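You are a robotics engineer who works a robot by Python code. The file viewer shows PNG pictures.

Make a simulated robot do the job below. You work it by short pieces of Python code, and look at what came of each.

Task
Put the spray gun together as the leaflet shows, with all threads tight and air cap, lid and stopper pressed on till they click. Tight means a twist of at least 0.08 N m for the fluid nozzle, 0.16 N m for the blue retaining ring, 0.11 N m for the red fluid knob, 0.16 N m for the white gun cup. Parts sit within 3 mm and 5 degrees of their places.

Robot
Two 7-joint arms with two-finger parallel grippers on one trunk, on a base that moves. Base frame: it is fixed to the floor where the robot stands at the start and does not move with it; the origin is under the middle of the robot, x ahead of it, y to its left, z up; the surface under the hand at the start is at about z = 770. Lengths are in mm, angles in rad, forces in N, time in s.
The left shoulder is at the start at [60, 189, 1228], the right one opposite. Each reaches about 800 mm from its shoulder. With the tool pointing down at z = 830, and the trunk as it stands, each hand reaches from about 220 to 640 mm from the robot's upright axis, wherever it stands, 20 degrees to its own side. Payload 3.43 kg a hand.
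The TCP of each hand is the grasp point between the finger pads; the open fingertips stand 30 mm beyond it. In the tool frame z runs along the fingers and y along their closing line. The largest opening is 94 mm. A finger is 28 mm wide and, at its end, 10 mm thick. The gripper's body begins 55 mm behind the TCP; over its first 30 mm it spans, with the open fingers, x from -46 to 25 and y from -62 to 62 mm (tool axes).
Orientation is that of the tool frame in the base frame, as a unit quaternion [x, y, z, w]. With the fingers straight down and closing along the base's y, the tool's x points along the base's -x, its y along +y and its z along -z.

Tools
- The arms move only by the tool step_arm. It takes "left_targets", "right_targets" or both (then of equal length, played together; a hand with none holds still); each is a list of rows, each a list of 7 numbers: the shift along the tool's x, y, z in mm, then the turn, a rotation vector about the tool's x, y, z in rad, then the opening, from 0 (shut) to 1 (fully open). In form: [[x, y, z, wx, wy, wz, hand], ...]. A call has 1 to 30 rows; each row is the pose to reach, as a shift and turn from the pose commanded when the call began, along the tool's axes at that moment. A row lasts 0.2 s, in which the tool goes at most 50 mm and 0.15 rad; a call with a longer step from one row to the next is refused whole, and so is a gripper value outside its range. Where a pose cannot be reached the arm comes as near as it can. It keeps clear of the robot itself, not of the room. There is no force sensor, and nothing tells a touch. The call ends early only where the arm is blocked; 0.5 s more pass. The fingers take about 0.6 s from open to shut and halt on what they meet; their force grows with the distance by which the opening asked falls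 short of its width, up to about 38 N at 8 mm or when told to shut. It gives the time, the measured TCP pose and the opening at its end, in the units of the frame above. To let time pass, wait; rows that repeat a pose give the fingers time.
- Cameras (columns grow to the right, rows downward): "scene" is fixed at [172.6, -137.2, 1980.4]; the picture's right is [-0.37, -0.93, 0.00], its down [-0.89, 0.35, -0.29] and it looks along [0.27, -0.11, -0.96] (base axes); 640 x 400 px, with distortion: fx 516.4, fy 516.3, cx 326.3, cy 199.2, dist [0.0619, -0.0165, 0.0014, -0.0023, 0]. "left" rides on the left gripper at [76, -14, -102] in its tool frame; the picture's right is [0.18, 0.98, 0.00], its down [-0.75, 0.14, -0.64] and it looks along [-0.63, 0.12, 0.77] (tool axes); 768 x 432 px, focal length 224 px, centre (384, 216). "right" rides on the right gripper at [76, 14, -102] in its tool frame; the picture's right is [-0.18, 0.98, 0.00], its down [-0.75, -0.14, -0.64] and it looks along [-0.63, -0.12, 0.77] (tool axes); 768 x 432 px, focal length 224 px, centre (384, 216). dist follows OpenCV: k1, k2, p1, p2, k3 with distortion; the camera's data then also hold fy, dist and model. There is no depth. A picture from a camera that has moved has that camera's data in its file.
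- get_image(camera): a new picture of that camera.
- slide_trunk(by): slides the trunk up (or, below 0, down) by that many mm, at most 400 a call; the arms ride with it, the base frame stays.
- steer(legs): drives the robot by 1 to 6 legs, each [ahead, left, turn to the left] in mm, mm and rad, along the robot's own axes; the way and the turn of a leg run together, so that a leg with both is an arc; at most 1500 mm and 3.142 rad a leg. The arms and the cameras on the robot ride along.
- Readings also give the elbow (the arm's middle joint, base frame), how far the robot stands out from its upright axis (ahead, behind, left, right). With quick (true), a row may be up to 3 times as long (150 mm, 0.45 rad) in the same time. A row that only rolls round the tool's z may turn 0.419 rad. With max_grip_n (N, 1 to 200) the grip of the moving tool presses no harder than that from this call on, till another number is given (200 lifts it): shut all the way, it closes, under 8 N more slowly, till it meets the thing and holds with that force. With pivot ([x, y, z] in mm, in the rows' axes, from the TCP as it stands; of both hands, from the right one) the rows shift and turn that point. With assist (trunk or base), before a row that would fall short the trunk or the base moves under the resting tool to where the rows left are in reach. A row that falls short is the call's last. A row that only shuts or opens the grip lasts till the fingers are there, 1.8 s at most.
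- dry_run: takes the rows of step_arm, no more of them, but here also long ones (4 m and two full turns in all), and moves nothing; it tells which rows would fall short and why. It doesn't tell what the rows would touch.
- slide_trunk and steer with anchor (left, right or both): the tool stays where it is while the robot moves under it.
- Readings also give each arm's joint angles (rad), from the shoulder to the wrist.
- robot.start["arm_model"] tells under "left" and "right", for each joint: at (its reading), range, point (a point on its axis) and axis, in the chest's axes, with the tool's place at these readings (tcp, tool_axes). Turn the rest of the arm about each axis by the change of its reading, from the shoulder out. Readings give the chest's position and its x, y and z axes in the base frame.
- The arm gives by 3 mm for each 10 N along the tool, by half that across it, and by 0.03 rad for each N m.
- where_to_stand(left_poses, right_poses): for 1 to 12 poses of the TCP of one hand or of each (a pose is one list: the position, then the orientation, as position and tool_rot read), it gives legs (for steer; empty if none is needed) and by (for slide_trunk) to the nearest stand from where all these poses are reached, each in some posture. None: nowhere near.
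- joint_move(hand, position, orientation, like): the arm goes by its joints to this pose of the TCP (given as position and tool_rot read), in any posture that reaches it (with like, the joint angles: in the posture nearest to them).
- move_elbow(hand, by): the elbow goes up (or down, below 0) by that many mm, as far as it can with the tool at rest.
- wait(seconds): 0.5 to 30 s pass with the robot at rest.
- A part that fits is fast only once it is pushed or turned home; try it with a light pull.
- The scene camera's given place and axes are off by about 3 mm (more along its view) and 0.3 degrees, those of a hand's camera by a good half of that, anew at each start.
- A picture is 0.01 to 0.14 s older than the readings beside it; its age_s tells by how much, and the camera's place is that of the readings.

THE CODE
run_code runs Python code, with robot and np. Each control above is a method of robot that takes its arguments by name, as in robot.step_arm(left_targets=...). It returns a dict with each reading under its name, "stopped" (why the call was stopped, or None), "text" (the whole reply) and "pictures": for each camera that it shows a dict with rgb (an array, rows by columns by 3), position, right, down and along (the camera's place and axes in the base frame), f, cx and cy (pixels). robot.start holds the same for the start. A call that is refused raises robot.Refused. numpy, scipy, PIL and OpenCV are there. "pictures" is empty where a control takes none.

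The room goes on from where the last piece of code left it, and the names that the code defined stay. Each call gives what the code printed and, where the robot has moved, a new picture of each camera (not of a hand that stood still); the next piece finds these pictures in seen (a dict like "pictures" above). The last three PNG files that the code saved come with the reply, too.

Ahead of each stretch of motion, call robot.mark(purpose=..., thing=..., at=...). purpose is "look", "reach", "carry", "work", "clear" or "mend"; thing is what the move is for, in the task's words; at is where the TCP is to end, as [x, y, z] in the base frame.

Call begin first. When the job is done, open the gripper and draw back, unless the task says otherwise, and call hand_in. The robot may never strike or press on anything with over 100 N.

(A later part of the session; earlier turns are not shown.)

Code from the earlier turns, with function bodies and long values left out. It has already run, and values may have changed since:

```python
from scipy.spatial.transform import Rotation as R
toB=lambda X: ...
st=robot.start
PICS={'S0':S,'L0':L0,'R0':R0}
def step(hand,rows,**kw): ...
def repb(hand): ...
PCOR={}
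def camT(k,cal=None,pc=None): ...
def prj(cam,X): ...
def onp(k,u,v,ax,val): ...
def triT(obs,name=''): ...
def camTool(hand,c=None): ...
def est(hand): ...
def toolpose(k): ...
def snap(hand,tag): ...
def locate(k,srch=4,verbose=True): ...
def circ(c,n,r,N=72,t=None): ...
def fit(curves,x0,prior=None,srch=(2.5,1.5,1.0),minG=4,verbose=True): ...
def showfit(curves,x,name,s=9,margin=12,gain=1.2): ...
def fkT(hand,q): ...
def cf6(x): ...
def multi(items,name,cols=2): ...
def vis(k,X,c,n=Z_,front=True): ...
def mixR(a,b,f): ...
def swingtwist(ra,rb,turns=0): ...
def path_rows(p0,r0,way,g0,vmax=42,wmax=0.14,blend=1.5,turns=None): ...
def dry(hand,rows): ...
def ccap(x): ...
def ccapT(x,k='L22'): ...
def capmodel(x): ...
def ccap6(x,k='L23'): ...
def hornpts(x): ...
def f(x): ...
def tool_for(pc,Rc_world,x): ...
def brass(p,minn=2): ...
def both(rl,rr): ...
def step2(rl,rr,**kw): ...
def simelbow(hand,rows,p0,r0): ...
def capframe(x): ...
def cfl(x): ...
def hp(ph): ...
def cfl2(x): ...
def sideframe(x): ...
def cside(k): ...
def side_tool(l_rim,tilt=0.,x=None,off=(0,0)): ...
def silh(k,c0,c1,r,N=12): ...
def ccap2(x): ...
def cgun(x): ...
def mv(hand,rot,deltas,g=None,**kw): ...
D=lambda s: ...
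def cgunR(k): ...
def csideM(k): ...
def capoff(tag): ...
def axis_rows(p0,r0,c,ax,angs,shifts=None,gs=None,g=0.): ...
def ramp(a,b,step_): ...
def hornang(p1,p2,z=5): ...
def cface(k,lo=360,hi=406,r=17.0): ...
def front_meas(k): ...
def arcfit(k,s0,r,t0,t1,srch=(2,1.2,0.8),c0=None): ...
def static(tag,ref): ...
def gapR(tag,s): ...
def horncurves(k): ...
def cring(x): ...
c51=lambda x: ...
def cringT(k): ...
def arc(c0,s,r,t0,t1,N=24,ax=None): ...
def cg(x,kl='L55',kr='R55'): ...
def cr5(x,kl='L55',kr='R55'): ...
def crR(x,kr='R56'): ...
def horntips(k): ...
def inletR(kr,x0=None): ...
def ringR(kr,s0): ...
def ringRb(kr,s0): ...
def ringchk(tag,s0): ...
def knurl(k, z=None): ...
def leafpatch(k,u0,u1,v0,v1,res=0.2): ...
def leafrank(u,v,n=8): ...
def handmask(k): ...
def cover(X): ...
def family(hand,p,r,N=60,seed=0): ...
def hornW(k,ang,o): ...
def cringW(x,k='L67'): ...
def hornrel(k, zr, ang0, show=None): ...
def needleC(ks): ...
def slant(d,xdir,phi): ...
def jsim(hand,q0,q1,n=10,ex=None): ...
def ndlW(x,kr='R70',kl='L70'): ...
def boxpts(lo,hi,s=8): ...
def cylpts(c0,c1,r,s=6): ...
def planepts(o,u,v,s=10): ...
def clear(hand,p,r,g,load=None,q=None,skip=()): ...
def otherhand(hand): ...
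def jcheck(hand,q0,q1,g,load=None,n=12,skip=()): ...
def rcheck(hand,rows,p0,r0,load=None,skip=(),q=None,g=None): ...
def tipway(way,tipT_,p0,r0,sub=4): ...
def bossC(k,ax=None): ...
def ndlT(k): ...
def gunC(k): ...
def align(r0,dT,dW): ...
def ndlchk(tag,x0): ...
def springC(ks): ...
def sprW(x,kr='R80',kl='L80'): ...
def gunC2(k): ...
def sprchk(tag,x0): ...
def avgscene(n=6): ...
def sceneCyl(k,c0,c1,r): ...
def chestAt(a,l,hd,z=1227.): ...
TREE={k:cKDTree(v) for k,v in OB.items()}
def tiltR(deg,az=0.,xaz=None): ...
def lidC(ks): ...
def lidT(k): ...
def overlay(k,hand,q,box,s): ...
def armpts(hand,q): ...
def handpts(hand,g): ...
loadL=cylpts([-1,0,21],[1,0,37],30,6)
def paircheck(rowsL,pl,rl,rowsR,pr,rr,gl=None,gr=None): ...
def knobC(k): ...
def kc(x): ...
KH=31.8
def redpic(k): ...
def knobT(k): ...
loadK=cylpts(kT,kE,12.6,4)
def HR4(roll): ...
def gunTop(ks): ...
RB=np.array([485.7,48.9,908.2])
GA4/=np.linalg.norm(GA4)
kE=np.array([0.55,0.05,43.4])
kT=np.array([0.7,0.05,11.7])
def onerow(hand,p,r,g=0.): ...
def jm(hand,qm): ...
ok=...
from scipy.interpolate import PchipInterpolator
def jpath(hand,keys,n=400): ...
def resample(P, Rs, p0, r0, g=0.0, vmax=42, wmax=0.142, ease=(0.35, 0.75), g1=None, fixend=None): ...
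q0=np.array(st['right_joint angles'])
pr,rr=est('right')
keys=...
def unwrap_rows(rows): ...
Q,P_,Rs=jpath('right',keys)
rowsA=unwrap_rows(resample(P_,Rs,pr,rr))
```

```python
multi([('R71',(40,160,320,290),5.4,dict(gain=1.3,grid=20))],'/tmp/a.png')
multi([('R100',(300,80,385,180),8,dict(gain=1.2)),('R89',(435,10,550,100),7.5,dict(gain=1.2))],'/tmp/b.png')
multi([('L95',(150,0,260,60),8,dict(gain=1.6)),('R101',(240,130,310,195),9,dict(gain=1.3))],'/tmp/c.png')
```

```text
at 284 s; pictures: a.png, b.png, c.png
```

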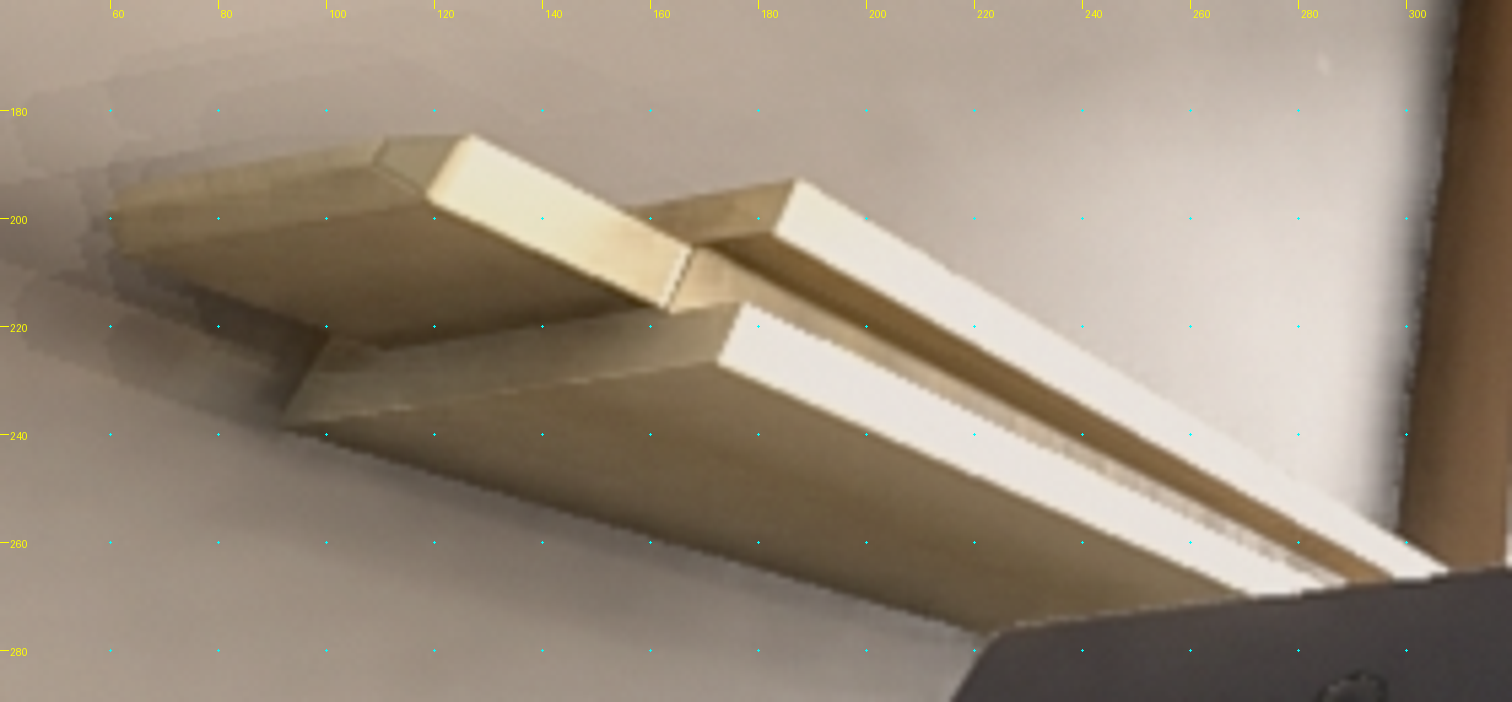

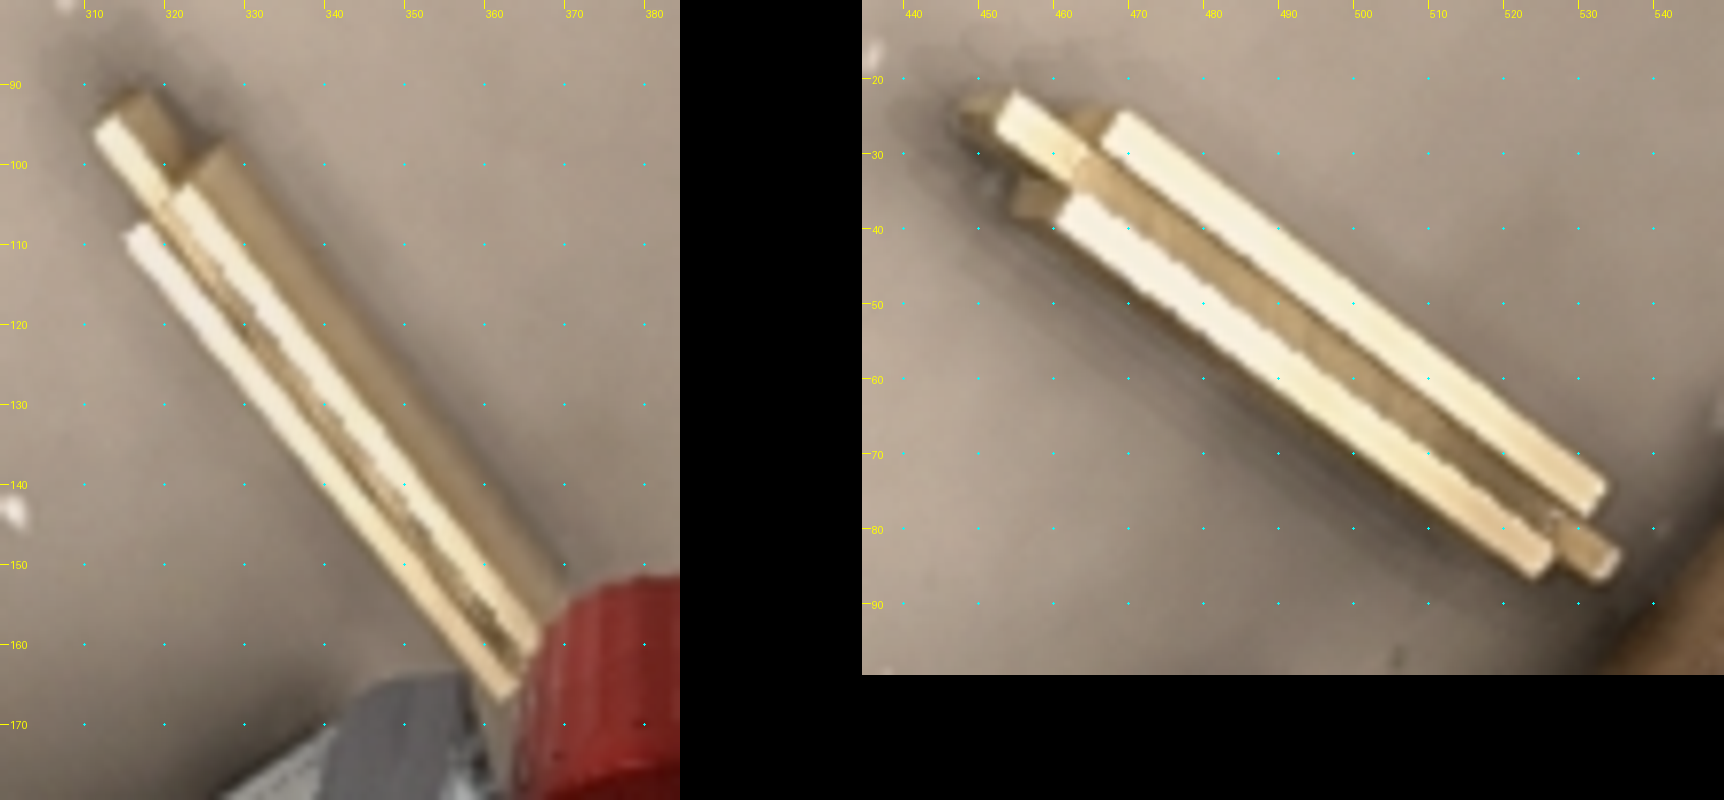

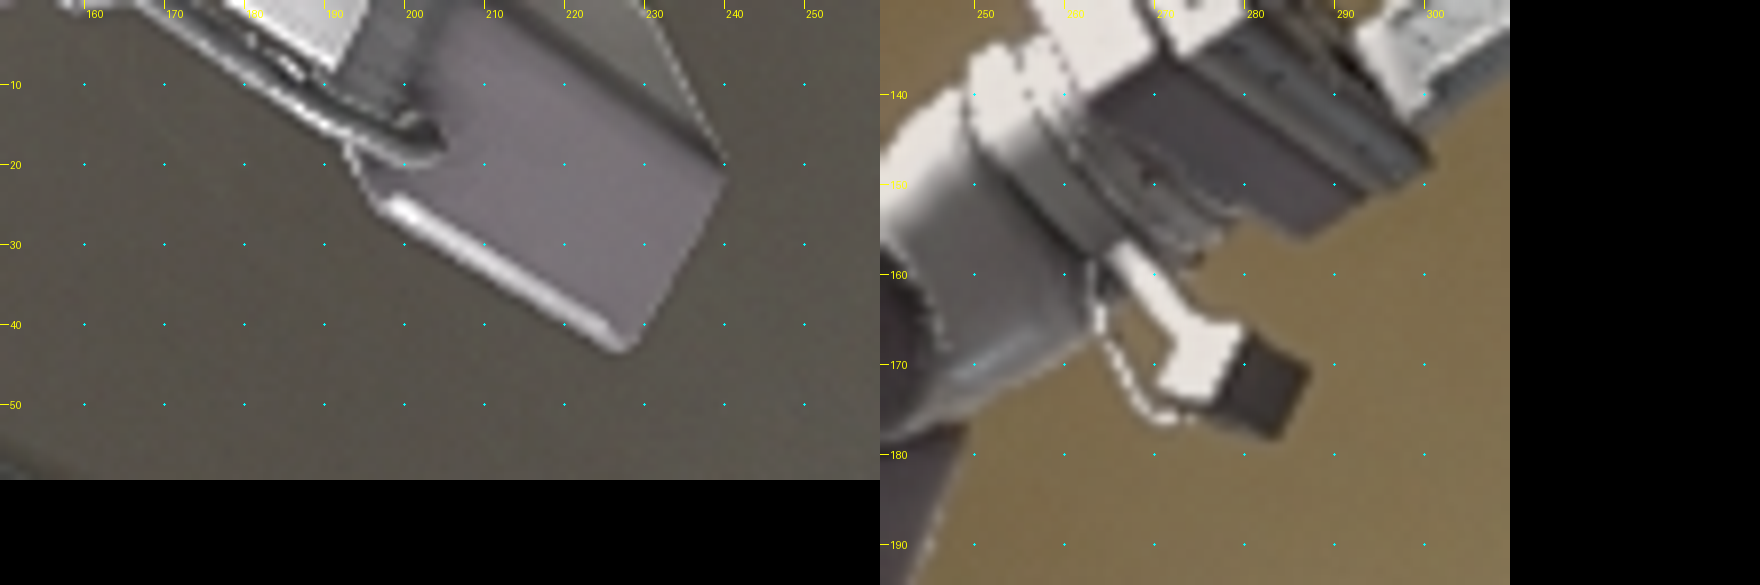

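```python
PICS['R89']['hand']='right';locate('R89')
s1=triT([('R71',187.3,192.8),('R100',323,102.3),('R89',469.3,24)],'near +l')
s2=triT([('R71',172.3,226.5),('R100',315,108.8),('R89',460.3,38.3)],'near -l')
print('far',onp('R89',534,74.5,2,s1[2]),onp('R89',524,86.7,2,s1[2]))
def cambox(hand,w,h,d0,d1):
    o,C,_=camTool(hand);return np.array([o+C@[sx*w,sy*h,z] for z in (d0,d1) for sx,sy in ((1,1),(1,-1),(-1,-1),(-1,1))])
def boxlines(k,B):
    U=prj(k,B);return [[U[i],U[j]] for i,j in ((0,1),(1,2),(2,3),(3,0),(4,5),(5,6),(6,7),(7,4),(0,4),(1,5),(2,6),(3,7))]
it=[]
for k,kk,hand,box,s in (('L95','R95','right',(180,0,260,60),9),('L88','R88','right',(425,88,465,122),16),('R101','L100','left',(260,155,300,190),16),('S88','L88','left',(70,180,110,212),16)):
    p,r=toolpose(kk);B=cambox(hand,13,13,-1,-22)@r.T+p;it.append((k,box,s,dict(gain=1.5,lines=boxlines(k,B))))
multi(it,'/tmp/a.png')
B=cambox('right',13,13,-1,-22);print(np.round(B),np.round(np.hypot(B[:,0],B[:,1])))
```

```text
R89 n 5 ok 5 med 0.06 cor [ 0.1  -0.18 -0.14] [-2.37  0.03 -0.24] tool [ 379.3  -228.71 1126.26] [0.0008, -0.0053, -1.0]
near +l [ 448.98 -103.85  815.67] res [-0.01 -0.13  0.18  0.19 -0.17  0.17]
near -l [ 449.11 -122.45  815.36] res [-0.11 -0.46  0.17  0.37  0.01  0.95]
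far [ 579.86 -102.79  815.67] [ 579.89 -121.8   815.67]
[[  64.   26. -109.]
 [  83.   29.  -93.]
 [  88.    4.  -93.]
 [  69.    0. -109.]
 [  77.   28. -125.]
 [  97.   32. -109.]
 [ 101.    6. -109.]
 [  82.    3. -125.]] [ 69.  88.  88.  69.  82. 102. 102.  82.]
at 284 s; pictures: a.png
```

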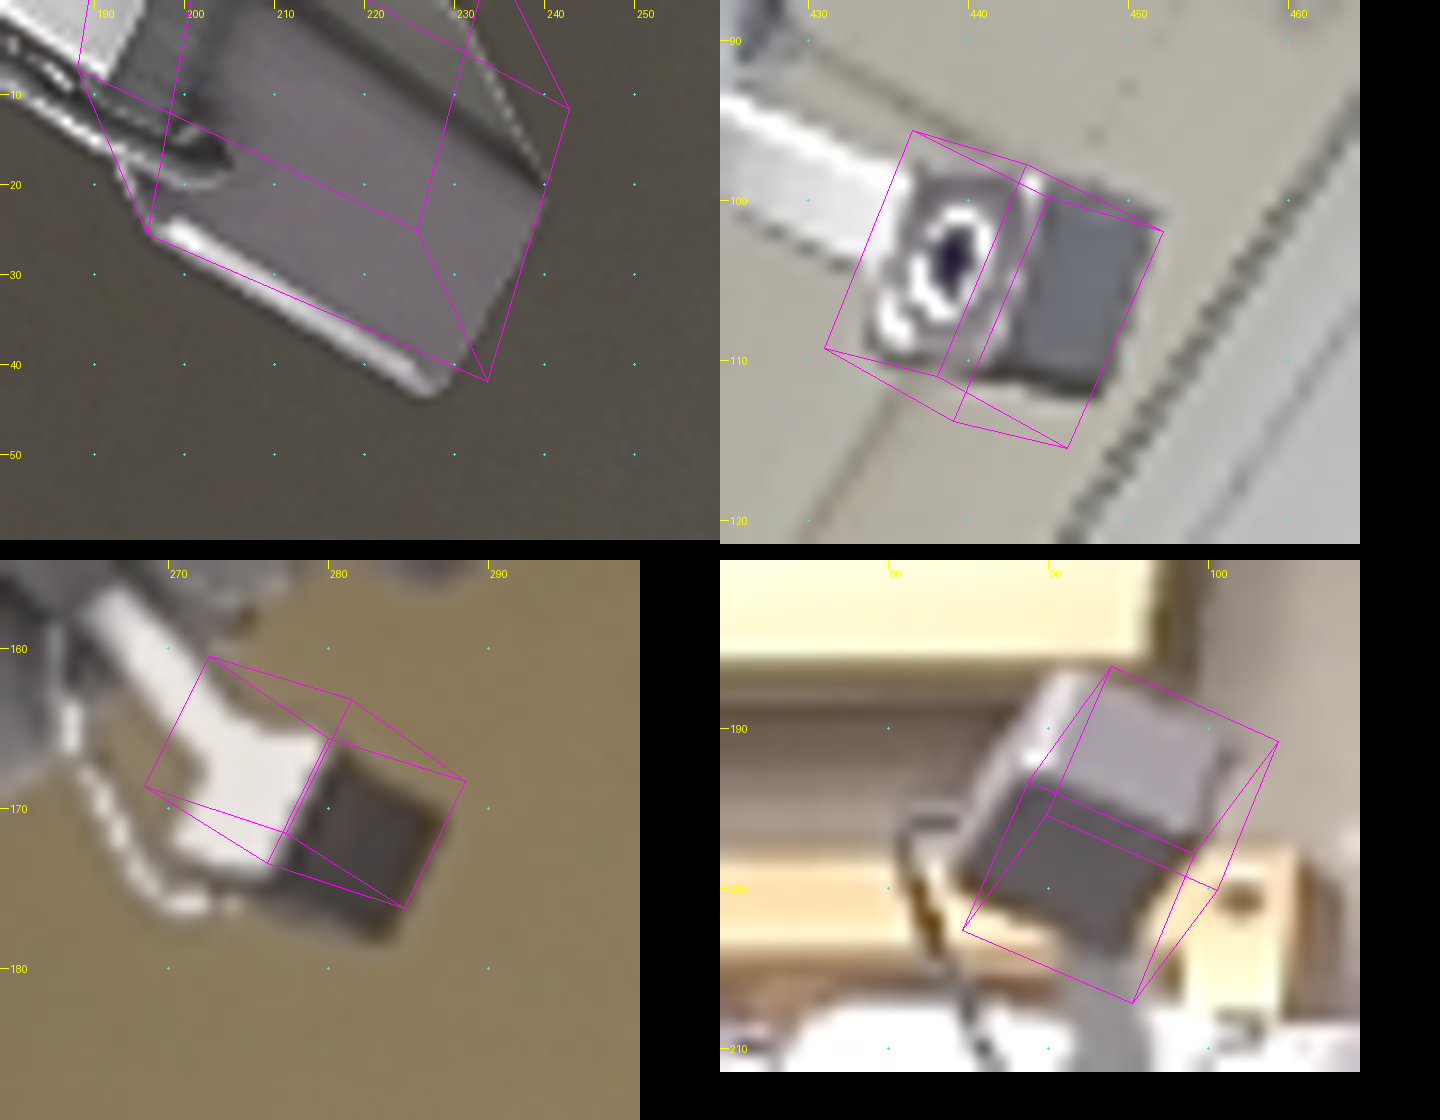

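```python
import inspect
PICS['S102']=avgscene(6)
snap('right','102');snap('left','102')
repb('right');repb('left')
multi([('S102',(0,0,640,400),2.5)],'a.png',1)
multi([('R102',(0,0,768,432),1.6),('L102',(0,0,768,432),1.6)],'b.png',1)
print(list(TREE.keys()))
```

```text
right T [504.89 -42.11 995.88] rd [507.57 -41.14 996.5 ] z [0.0786, 0.9809, -0.1779] x [0.9798, -0.1089, -0.1679] w 24.7 q [0.602, 1.021, 0.398, 1.641, -2.107, -1.433, -1.326] t 284.2
left T [ 525.87  446.87 1117.67] rd [ 523.94  447.77 1116.  ] z [0.112, 0.0913, -0.9895] x [-0.7554, -0.6391, -0.1445] w 59.2 q [0.302, -0.016, 0.581, 1.869, -0.099, 0.572, 0.483] t 284.2
['gun', 'boss', 'stand', 'rack', 'filt', 'stop', 'cup', 'stile', 'jig', 'leafS', 'leafD', 'table', 'wall', 'sill', 'holder', 'other']
at 284 s; pictures: a.png, b.png
```

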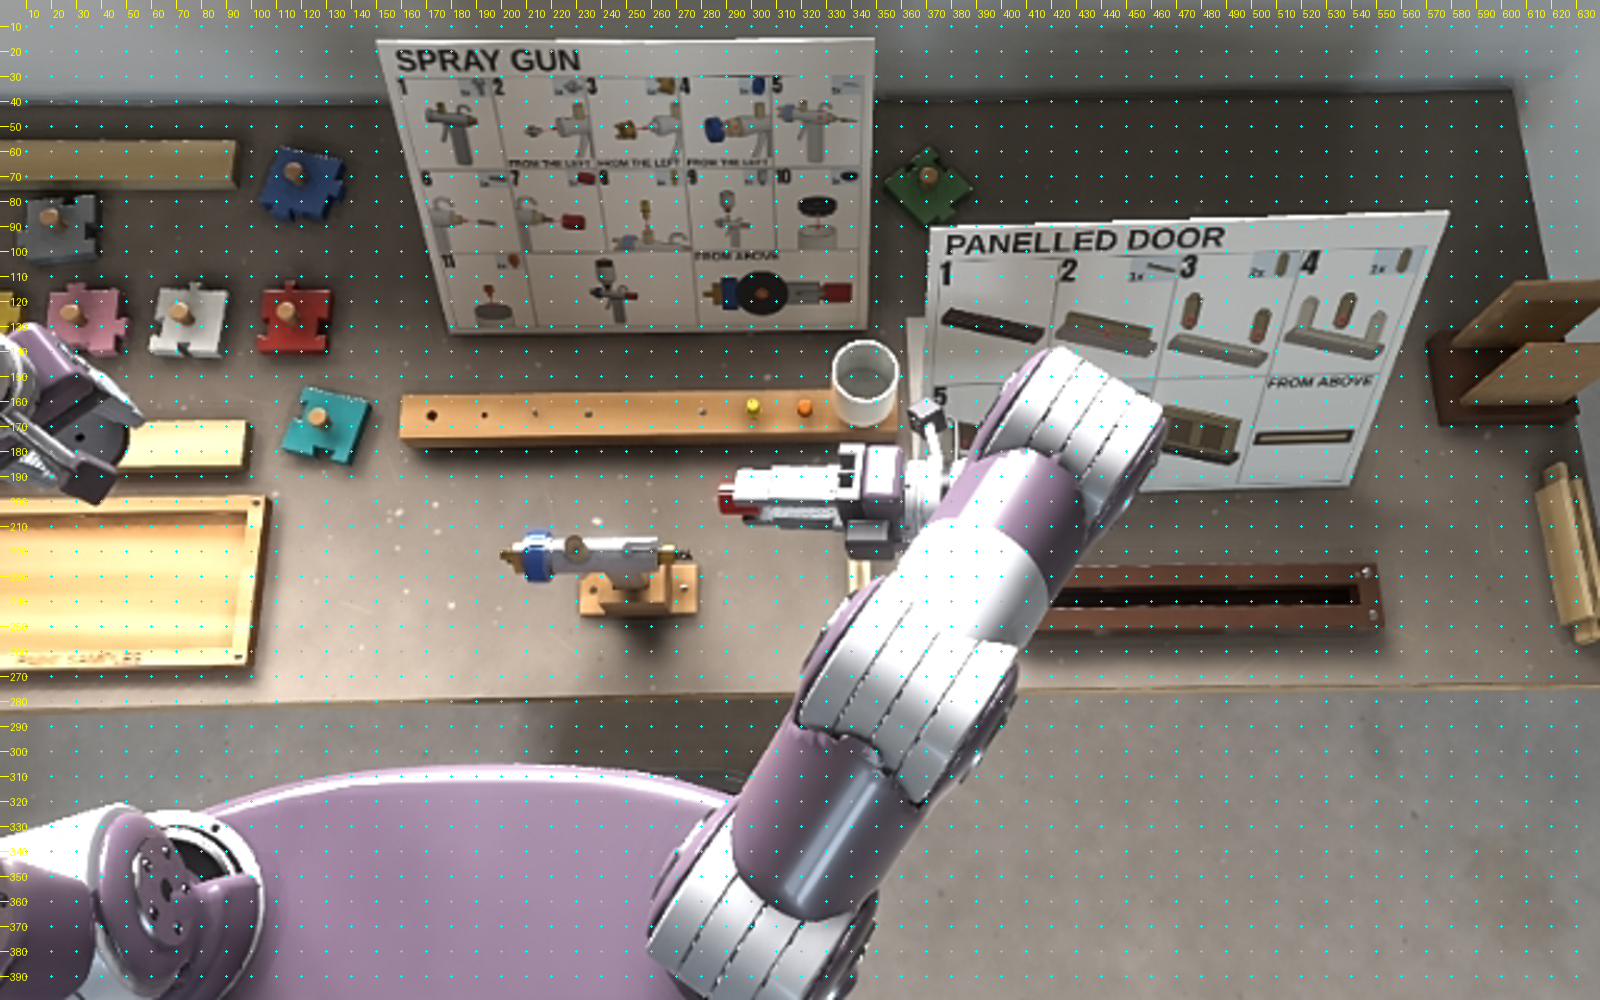

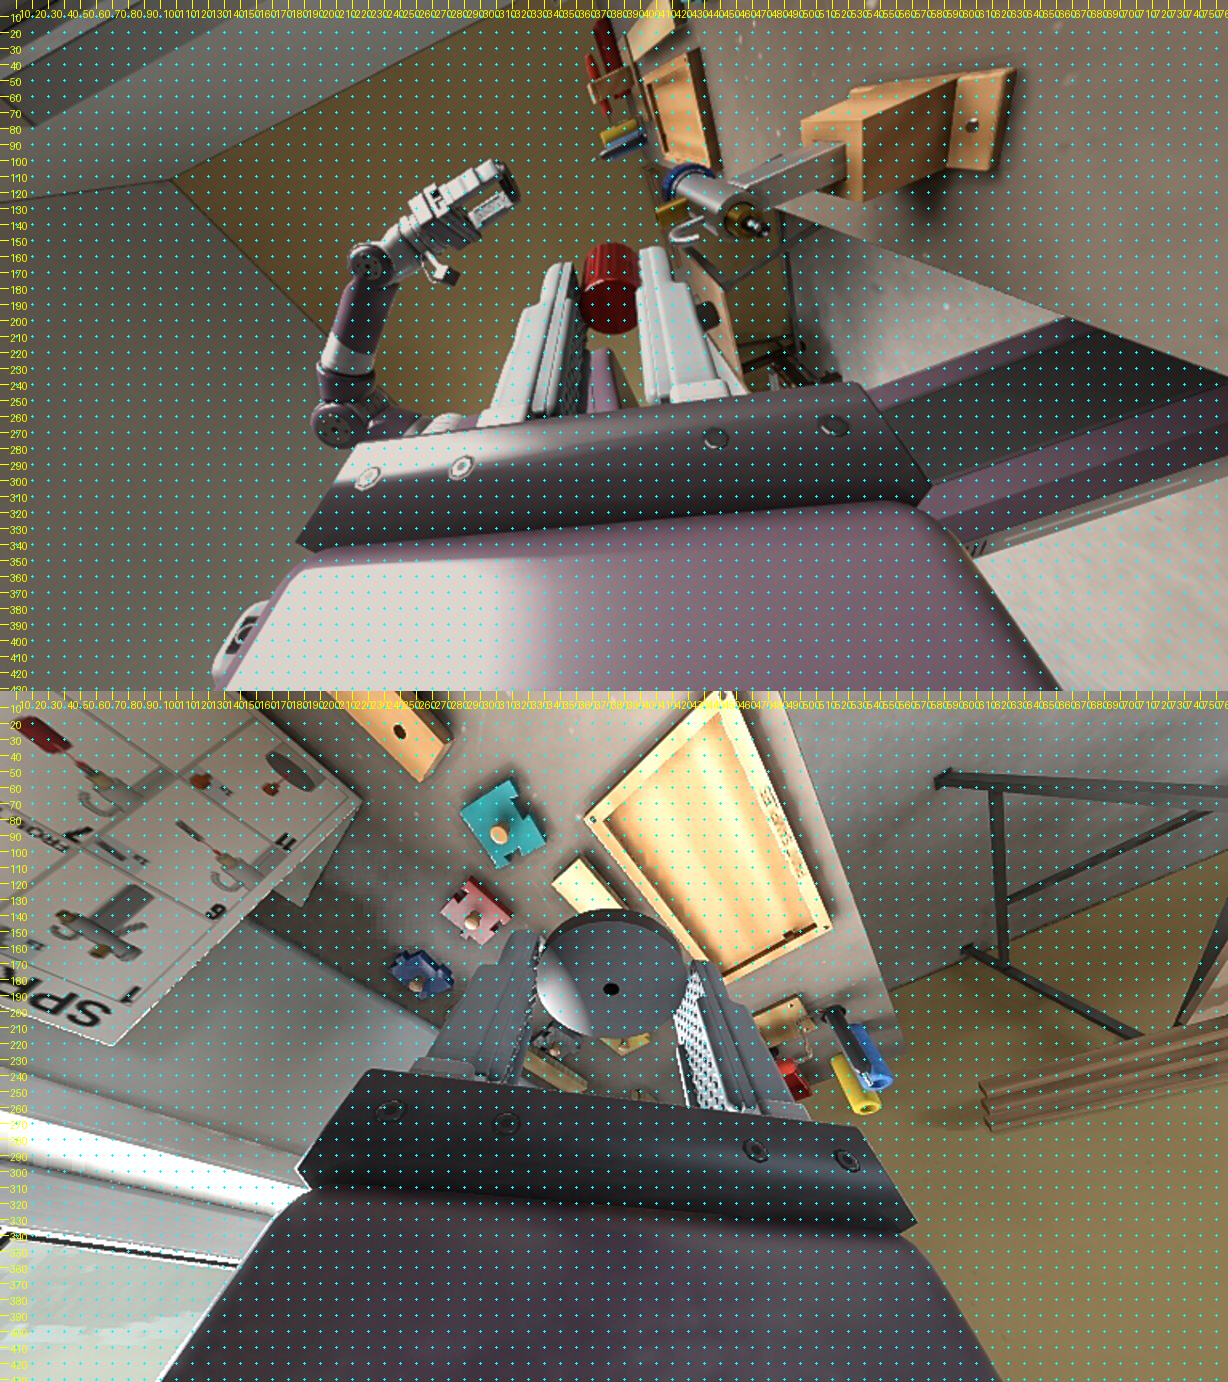

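```python
pr,rr=est('right');pl,rl=est('left')
print(kT,kE,RB,GA4)
rK=HR4(0.2)
Ppre=RB-GA4*25-rK@kE
print(Ppre)
rowsR=path_rows(pr,rr,[(Ppre+[0,-8,22],mixR(rr,rK,0.85),0.),(Ppre,rK,0.,20)],0.,vmax=30,wmax=0.14)
otherhand('left')
q=rcheck('right',rowsR,pr,rr,loadK,g=0.27)
PL=np.array([500,330,1088.]);RL=tiltR(8)
rowsL=path_rows(pl,rl,[(PL,RL,0.)],0.,vmax=16,wmax=0.08)
otherhand('right')
ql=rcheck('left',rowsL,pl,rl,loadL,g=0.63)
paircheck(rowsL,pl,rl,rowsR,pr,rr,0.63,0.27)
dry('right',rowsR);dry('left',rowsL)
```

```text
[ 0.7   0.05 11.7 ] [ 0.55  0.05 43.4 ] [485.7  48.9 908.2] [-0.01  1.   -0.01]
[485.95 -19.5  908.56]
0 [506. -41. 994.] [ 0.6   1.03  0.4   1.63 -2.11 -1.44 -1.37]  [(70, 'gun'), (71, 'cup'), (75, 'boss')]
1 [504. -40. 988.] [ 0.6   1.06  0.4   1.61 -2.11 -1.45 -1.5 ]  [(66, 'gun'), (69, 'boss'), (73, 'cup')]
2 [502. -38. 981.] [ 0.6   1.09  0.4   1.59 -2.11 -1.46 -1.65]  [(62, 'boss'), (62, 'gun'), (77, 'cup')]
3 [500. -37. 974.] [ 0.6   1.12  0.4   1.57 -2.12 -1.47 -1.79]  [(56, 'boss'), (58, 'gun'), (82, 'cup')]
4 [497. -35. 968.] [ 0.6   1.15  0.4   1.54 -2.12 -1.48 -1.93]  [(50, 'boss'), (55, 'gun'), (87, 'cup')]
5 [495. -34. 961.] [ 0.6   1.18  0.4   1.52 -2.13 -1.49 -2.07]  [(44, 'boss'), (53, 'gun'), (88, 'cup')]
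6 [493. -33. 954.] [ 0.6   1.22  0.41  1.49 -2.13 -1.5  -2.21]  [(37, 'boss'), (51, 'gun'), (82, 'stile')]
7 [491. -31. 947.] [ 0.6   1.25  0.41  1.47 -2.13 -1.52 -2.35]  [(32, 'boss'), (49, 'gun'), (77, 'stile')]
8 [489. -30. 941.] [ 0.59  1.28  0.41  1.44 -2.14 -1.53 -2.49]  [(26, 'boss'), (47, 'gun'), (73, 'stile')]
9 [487. -28. 934.] [ 0.59  1.31  0.41  1.41 -2.14 -1.54 -2.63]  [(22, 'boss'), (46, 'gun'), (70, 'stile')]
10 [486. -25. 924.] [ 0.58  1.35  0.41  1.37 -2.14 -1.56 -2.76]  [(17, 'boss'), (43, 'gun'), (60, 'stile')]
11 [486. -21. 913.] [ 0.57  1.39  0.41  1.32 -2.14 -1.57 -2.88]  [(12, 'boss'), (39, 'gun'), (48, 'stile')]
12 [486. -20. 909.] [ 0.56  1.41  0.41  1.3  -2.14 -1.57 -2.92]  [(11, 'boss'), (37, 'gun'), (44, 'stile')]
0 [ 524.  443. 1116.] [ 0.29 -0.01  0.58  1.87 -0.1   0.58  0.47]  []
1 [ 522.  432. 1113.] [ 0.26 -0.02  0.58  1.89 -0.09  0.56  0.43]  []
2 [ 519.  420. 1110.] [ 0.23 -0.03  0.58  1.92 -0.08  0.54  0.38]  []
3 [ 516.  407. 1107.] [ 0.2  -0.04  0.58  1.94 -0.07  0.52  0.33]  []
4 [ 514.  395. 1104.] [ 0.17 -0.04  0.58  1.97 -0.06  0.5   0.28]  []
5 [ 511.  382. 1101.] [ 0.13 -0.05  0.59  1.99 -0.05  0.48  0.23]  []
6 [ 508.  370. 1098.] [ 0.1  -0.05  0.59  2.01 -0.04  0.47  0.18]  []
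7 [ 506.  357. 1095.] [ 0.06 -0.05  0.59  2.03 -0.03  0.45  0.14]  []
8 [ 503.  345. 1092.] [ 0.02 -0.05  0.59  2.04 -0.02  0.43  0.09]  []
9 [ 501.  334. 1089.] [-0.01 -0.05  0.59  2.06 -0.01  0.41  0.05]  []
10 [ 500.  330. 1088.] [-0.02 -0.05  0.59  2.06 -0.01  0.4   0.04]  []
between arms [375, 378, 381, 381, 368, 355, 343, 331, 319, 310, 308, 310, 311]
13 rows: every row is in reach
11 rows: every row is in reach
at 284 s; pictures: scene
```

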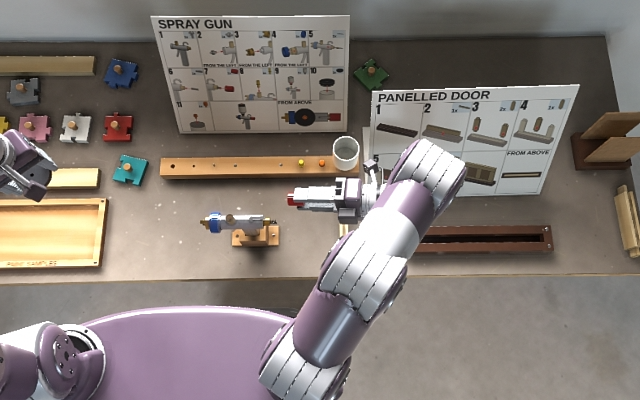

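```python
rK=HR4(0.25)
Ppre=RB-GA4*25-rK@kE
rowsR=path_rows(pr,rr,[(Ppre+[0,-8,22],mixR(rr,rK,0.85),0.),(Ppre,rK,0.,20)],0.,vmax=30,wmax=0.14)
robot.mark(purpose='carry',thing='red fluid knob',at=list(map(float,toB(Ppre))))
step2(rowsL,rowsR)
repb('right');repb('left')
k=snap('right','103');locate(k)
k2=snap('left','103');locate(k2)
PICS['S103']=avgscene(8)
multi([('R103',(320,80,440,220),6,dict(gain=1.4)),('L103',(0,0,768,432),1.1)],'a.png',2)
multi([('S103',(230,195,320,250),14,dict(gain=1.0))],'b.png',1)
```

```text
right T [485.53 -18.11 908.69] rd [486.63 -17.98 908.7 ] z [0.0005, 0.9999, -0.0107] x [0.2501, 0.0102, 0.9682] w 24.7 q [0.562, 1.349, 0.539, 1.215, -2.136, -1.58, -2.855] t 287.8
left T [ 500.59  331.62 1086.93] rd [ 498.9   332.24 1086.  ] z [0.1342, -0.0031, -0.991] x [-0.991, -0.0022, -0.1342] w 59.2 q [-0.012, -0.093, 0.656, 2.028, 0.007, 0.412, 0.01] t 287.8
R103 no specks
L103 n 21 ok 18 med 0.14 cor [-1.03  0.31 -0.16] [-0.76 -0.73 -0.03] tool [ 499.62  331.85 1086.82] [0.1349, -0.0039, -0.9909]
at 288 s; pictures: scene, right, left, a.png, b.png
```

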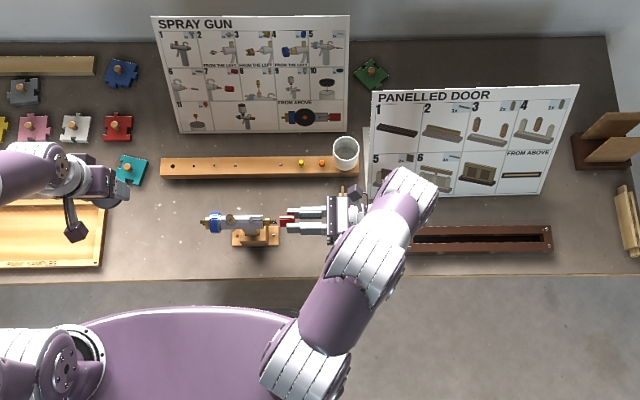

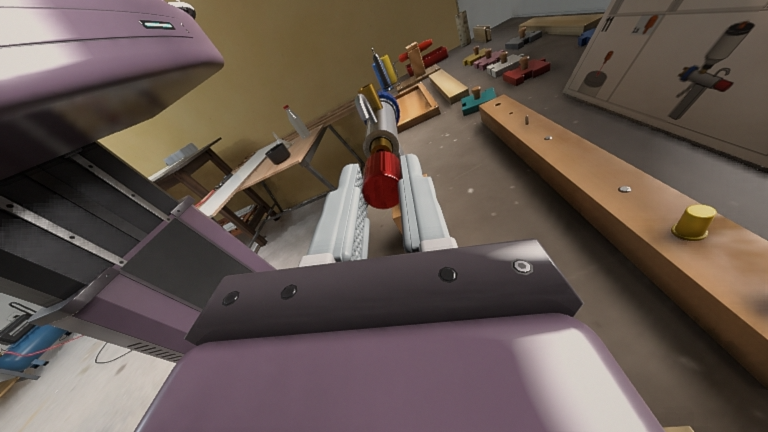

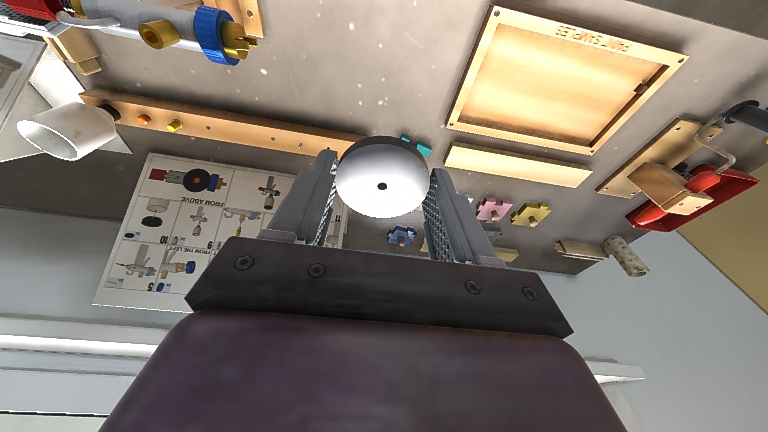

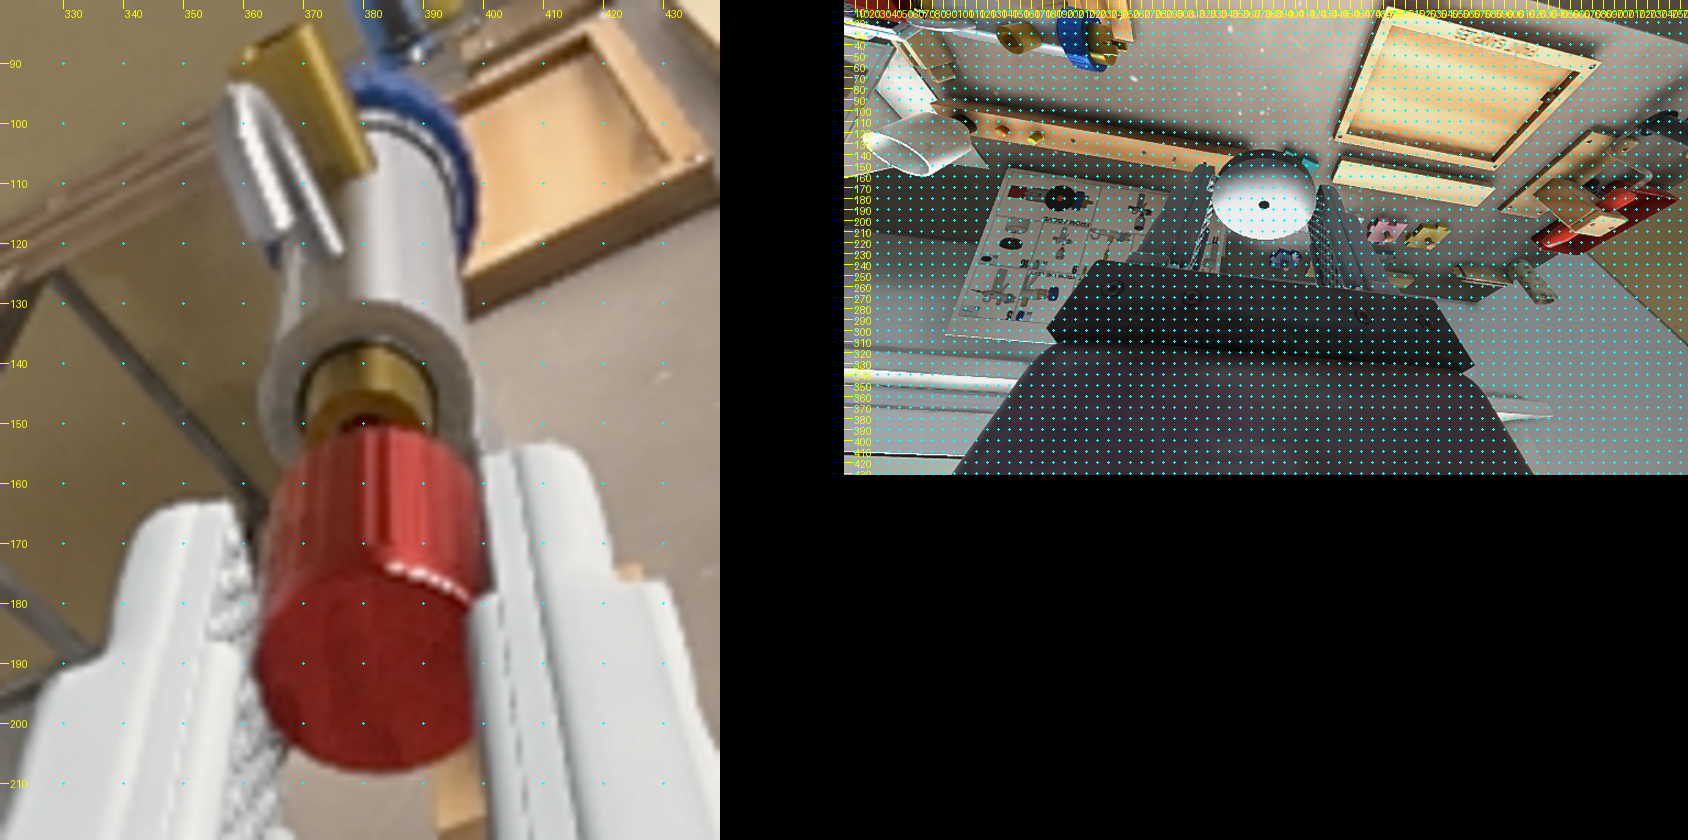

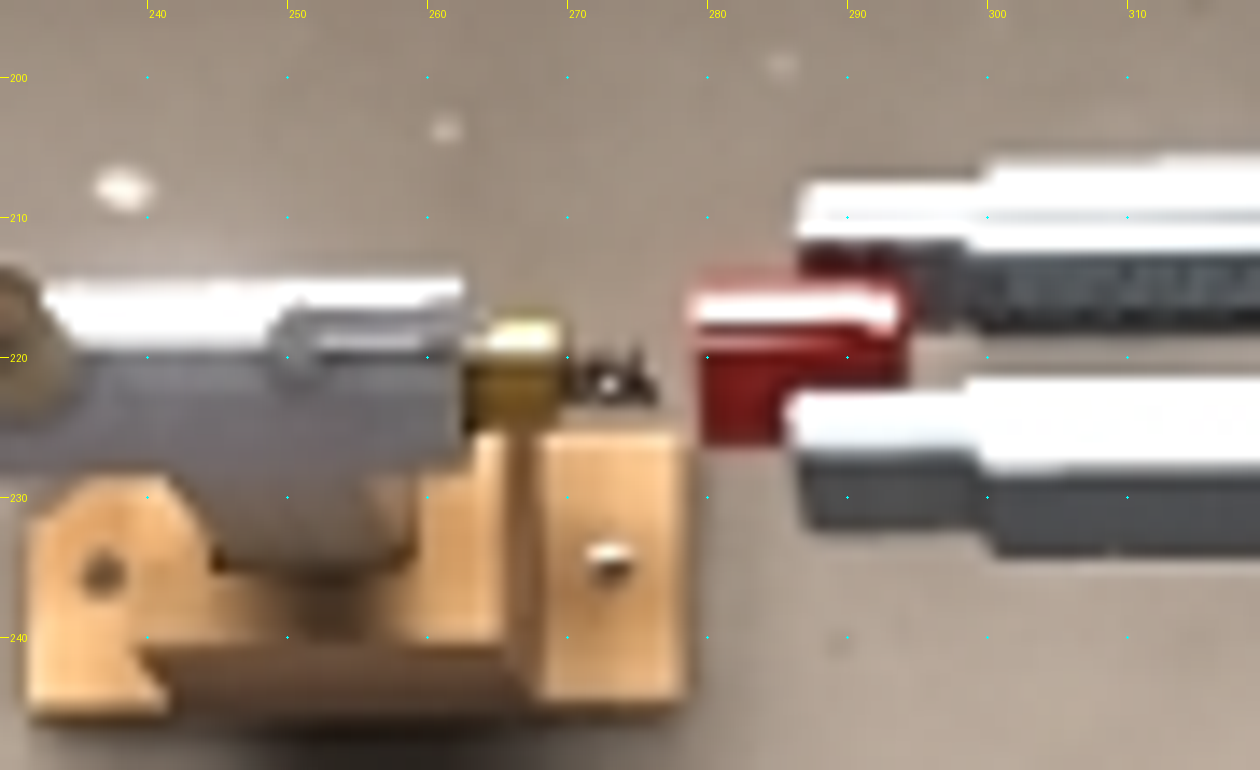

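```python
k='R103'
p,r=est('right')
pk,rk=toolpose(k);print('toolpose',pk,rk[:,2],rk[:,0])
# set picture pose to the estimate
PCOR.pop(k,None);pc,rc=toolpose(k)
o0=camT(k)[0]
drv=R.from_matrix(r@rc.T).as_rotvec()
# PCOR: translation of camera + rotation about camera
PCOR[k]=np.r_[p-pc+np.cross(drv,o0-pc),drv];print(toolpose(k)[0],p)
def gunK(k):
    def c(x):
        o=np.array(x[:3]);a=np.array([x[3],1,x[4]]);a/=np.linalg.norm(a)
        Xr=circ(o+a*x[5],a,21.3,90);u,v=prj(k,Xr).T
        Xb=circ(o+a*13.9,a,15,60);ub,vb=prj(k,Xb).T
        X0=circ(o,a,8.45,48);u0,v0=prj(k,X0).T
        X1=circ(o+a*13.9,a,8.45,48);u1,v1=prj(k,X1).T
        s=silh(k,o+a*18,o+a*95,15,24);sb=silh(k,o+a*1,o+a*11,8.45,6)
        return [(k,None,X0,v0<150),(k,None,X1,v1<v1.mean()-2),(k,None,Xr,(u>377)&(v<120)),(k,None,s[0]),(k,None,s[1]),(k,None,Xb,(vb<152)),(k,None,sb[0]),(k,None,sb[1])]
    return c
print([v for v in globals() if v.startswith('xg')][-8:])
x0=np.r_[RB,GA4[0],GA4[2],106.]
xg=fit(gunK(k),x0,prior=[2,0.6,2,0.004,0.004,5],srch=(2,1.2,0.8))
xk=fit(knobT(k),np.r_[kT,0,0],prior=[1,0.5,0.6,0.01,0.01],srch=(2,1.2,0.8))
showfit(gunK(k),xg,'a.png',s=10);showfit(knobT(k),xk,'b.png',s=10)
Rm=R.from_rotvec([xk[3],xk[4],0]).as_matrix();kE2=xk[:3]+Rm@[0,0,KH];print('kE2',kE2)
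print('boss in tool',r.T@(xg[:3]-p),'axis in tool',r.T@GA4)
multi([('L103',(0,0,140,80),9,dict(gain=1.3))],'c.png',1)
```

```text
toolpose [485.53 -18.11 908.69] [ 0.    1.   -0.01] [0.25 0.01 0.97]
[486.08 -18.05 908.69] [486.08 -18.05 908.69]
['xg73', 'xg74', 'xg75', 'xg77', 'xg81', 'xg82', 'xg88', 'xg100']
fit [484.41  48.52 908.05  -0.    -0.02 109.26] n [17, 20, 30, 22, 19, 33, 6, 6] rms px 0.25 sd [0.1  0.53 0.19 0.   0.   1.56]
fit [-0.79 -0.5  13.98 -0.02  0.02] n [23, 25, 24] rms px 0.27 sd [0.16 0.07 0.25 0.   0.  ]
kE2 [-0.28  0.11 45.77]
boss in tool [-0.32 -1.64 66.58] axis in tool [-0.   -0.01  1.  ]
at 288 s; pictures: a.png, b.png, c.png
```

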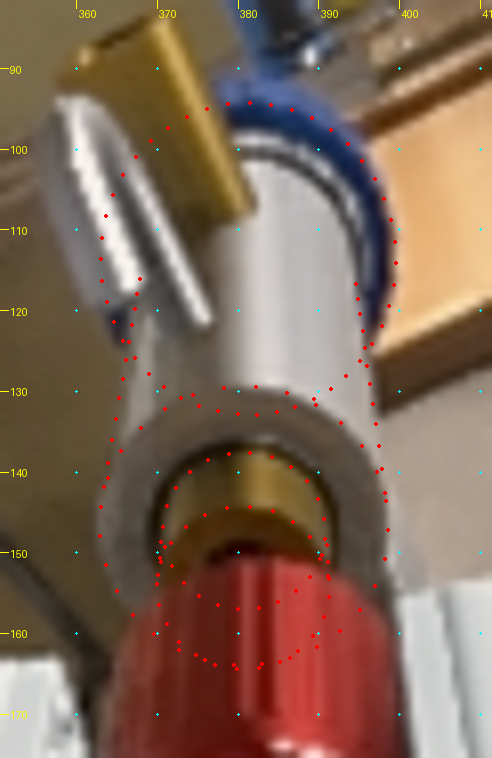

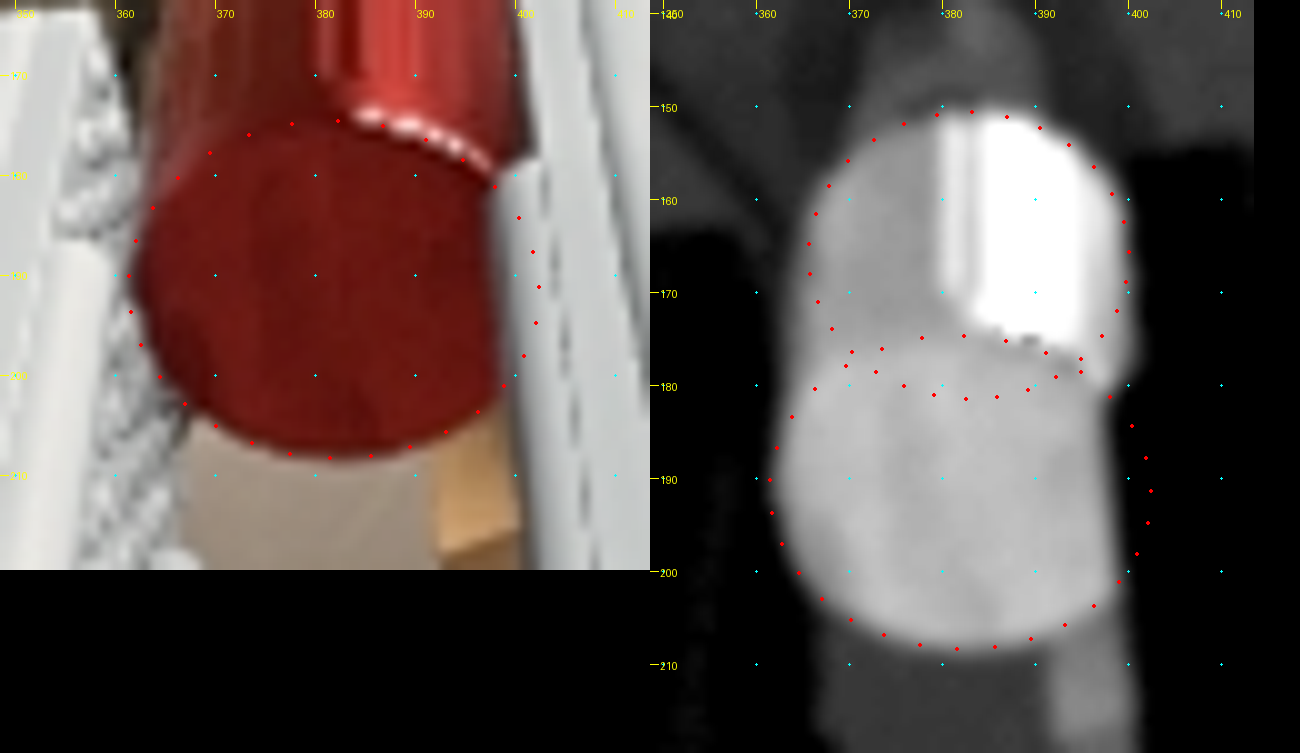

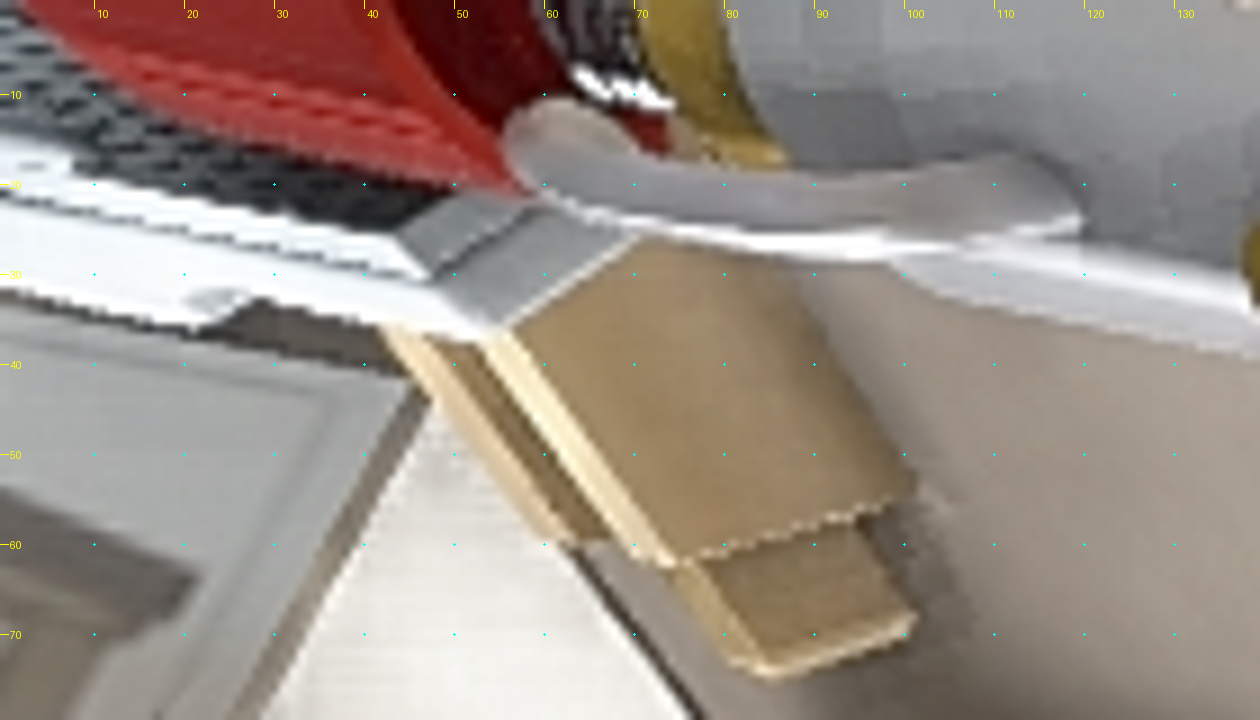

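```python
redpic('S103')
def prof(k,v0,v1,u0,u1,ch):
    im=PICS[k]['rgb'].astype(float);return [(u,np.round(im[v0:v1+1,u].mean(0)).astype(int).tolist()) for u in range(u0,u1+1)]
print(prof('S103',221,222,258,297,0))
print(prof('S103',224,225,258,297,0))
for nm,X in [('barrel rear',RB+GA4*13.9),('boss',RB),('open 43.4',p+r@kE),('closed',p+r@kT),('tip',p+r@[0,-18,28.3])]:
    print(nm,prj('S103',X),X)
o=RB
Xs=np.vstack([circ(RB,GA4,8.45,40),circ(RB+GA4*13.9,GA4,15,60),circ(p+r@kE,GA4,12.35,60),circ(p+r@kE,GA4,8.85,40),circ(p+r@kT,GA4,12.55,60)])
multi([('L103',(0,0,140,50),12,dict(gain=1.5,pts=prj('L103',Xs)))],'c.png',1)
multi([('S103',(255,205,305,240),24,dict(gain=1.0,pts=prj('S103',Xs)))],'b.png',1)
```

```text
[(258, [119, 118, 120]), (259, [119, 117, 118]), (260, [120, 117, 118]), (261, [120, 114, 112]), (262, [119, 109, 98]), (263, [68, 52, 30]), (264, [89, 66, 32]), (265, [110, 82, 40]), (266, [112, 84, 38]), (267, [112, 82, 37]), (268, [110, 83, 42]), (269, [97, 72, 40]), (270, [67, 47, 26]), (271, [86, 68, 55]), (272, [68, 52, 42]), (273, [136, 122, 114]), (274, [87, 72, 64]), (275, [66, 50, 40]), (276, [136, 118, 107]), (277, [174, 154, 140]), (278, [180, 154, 140]), (279, [162, 120, 109]), (280, [102, 38, 30]), (281, [106, 27, 23]), (282, [114, 28, 26]), (283, [118, 30, 28]), (284, [117, 32, 30]), (285, [106, 26, 26]), (286, [99, 29, 28]), (287, [104, 42, 42]), (288, [98, 40, 40]), (289, [95, 40, 42]), (290, [94, 42, 43]), (291, [94, 42, 44]), (292, [92, 44, 44]), (293, [84, 43, 42]), (294, [105, 74, 68]), (295, [172, 152, 144]), (296, [178, 164, 154]), (297, [172, 160, 150])]
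[(258, [106, 102, 104]), (259, [108, 105, 107]), (260, [108, 105, 105]), (261, [110, 105, 102]), (262, [124, 114, 104]), (263, [56, 40, 18]), (264, [95, 69, 36]), (265, [118, 87, 47]), (266, [111, 78, 38]), (267, [109, 77, 39]), (268, [111, 80, 42]), (269, [126, 95, 61]), (270, [167, 138, 108]), (271, [176, 149, 122]), (272, [172, 145, 120]), (273, [170, 144, 120]), (274, [174, 147, 124]), (275, [175, 149, 125]), (276, [172, 147, 123]), (277, [182, 156, 134]), (278, [184, 156, 136]), (279, [178, 139, 125]), (280, [100, 42, 34]), (281, [99, 26, 22]), (282, [106, 28, 26]), (283, [106, 29, 26]), (284, [96, 26, 24]), (285, [88, 36, 36]), (286, [204, 178, 178]), (287, [255, 255, 255]), (288, [254, 255, 255]), (289, [252, 254, 255]), (290, [252, 254, 255]), (291, [252, 254, 255]), (292, [252, 255, 255]), (293, [252, 254, 255]), (294, [252, 255, 255]), (295, [251, 254, 255]), (296, [252, 254, 255]), (297, [252, 254, 255])]
barrel rear [[262.83 221.44]] [485.62  62.8  908.02]
boss [[269.34 221.33]] [485.7  48.9 908.2]
open 43.4 [[280.36 220.91]] [486.27  25.35 908.72]
closed [[295.18 220.71]] [486.31  -6.34 909.23]
tip [[287.15 228.41]] [468.66  10.3  912.89]
at 288 s; pictures: c.png, b.png
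```

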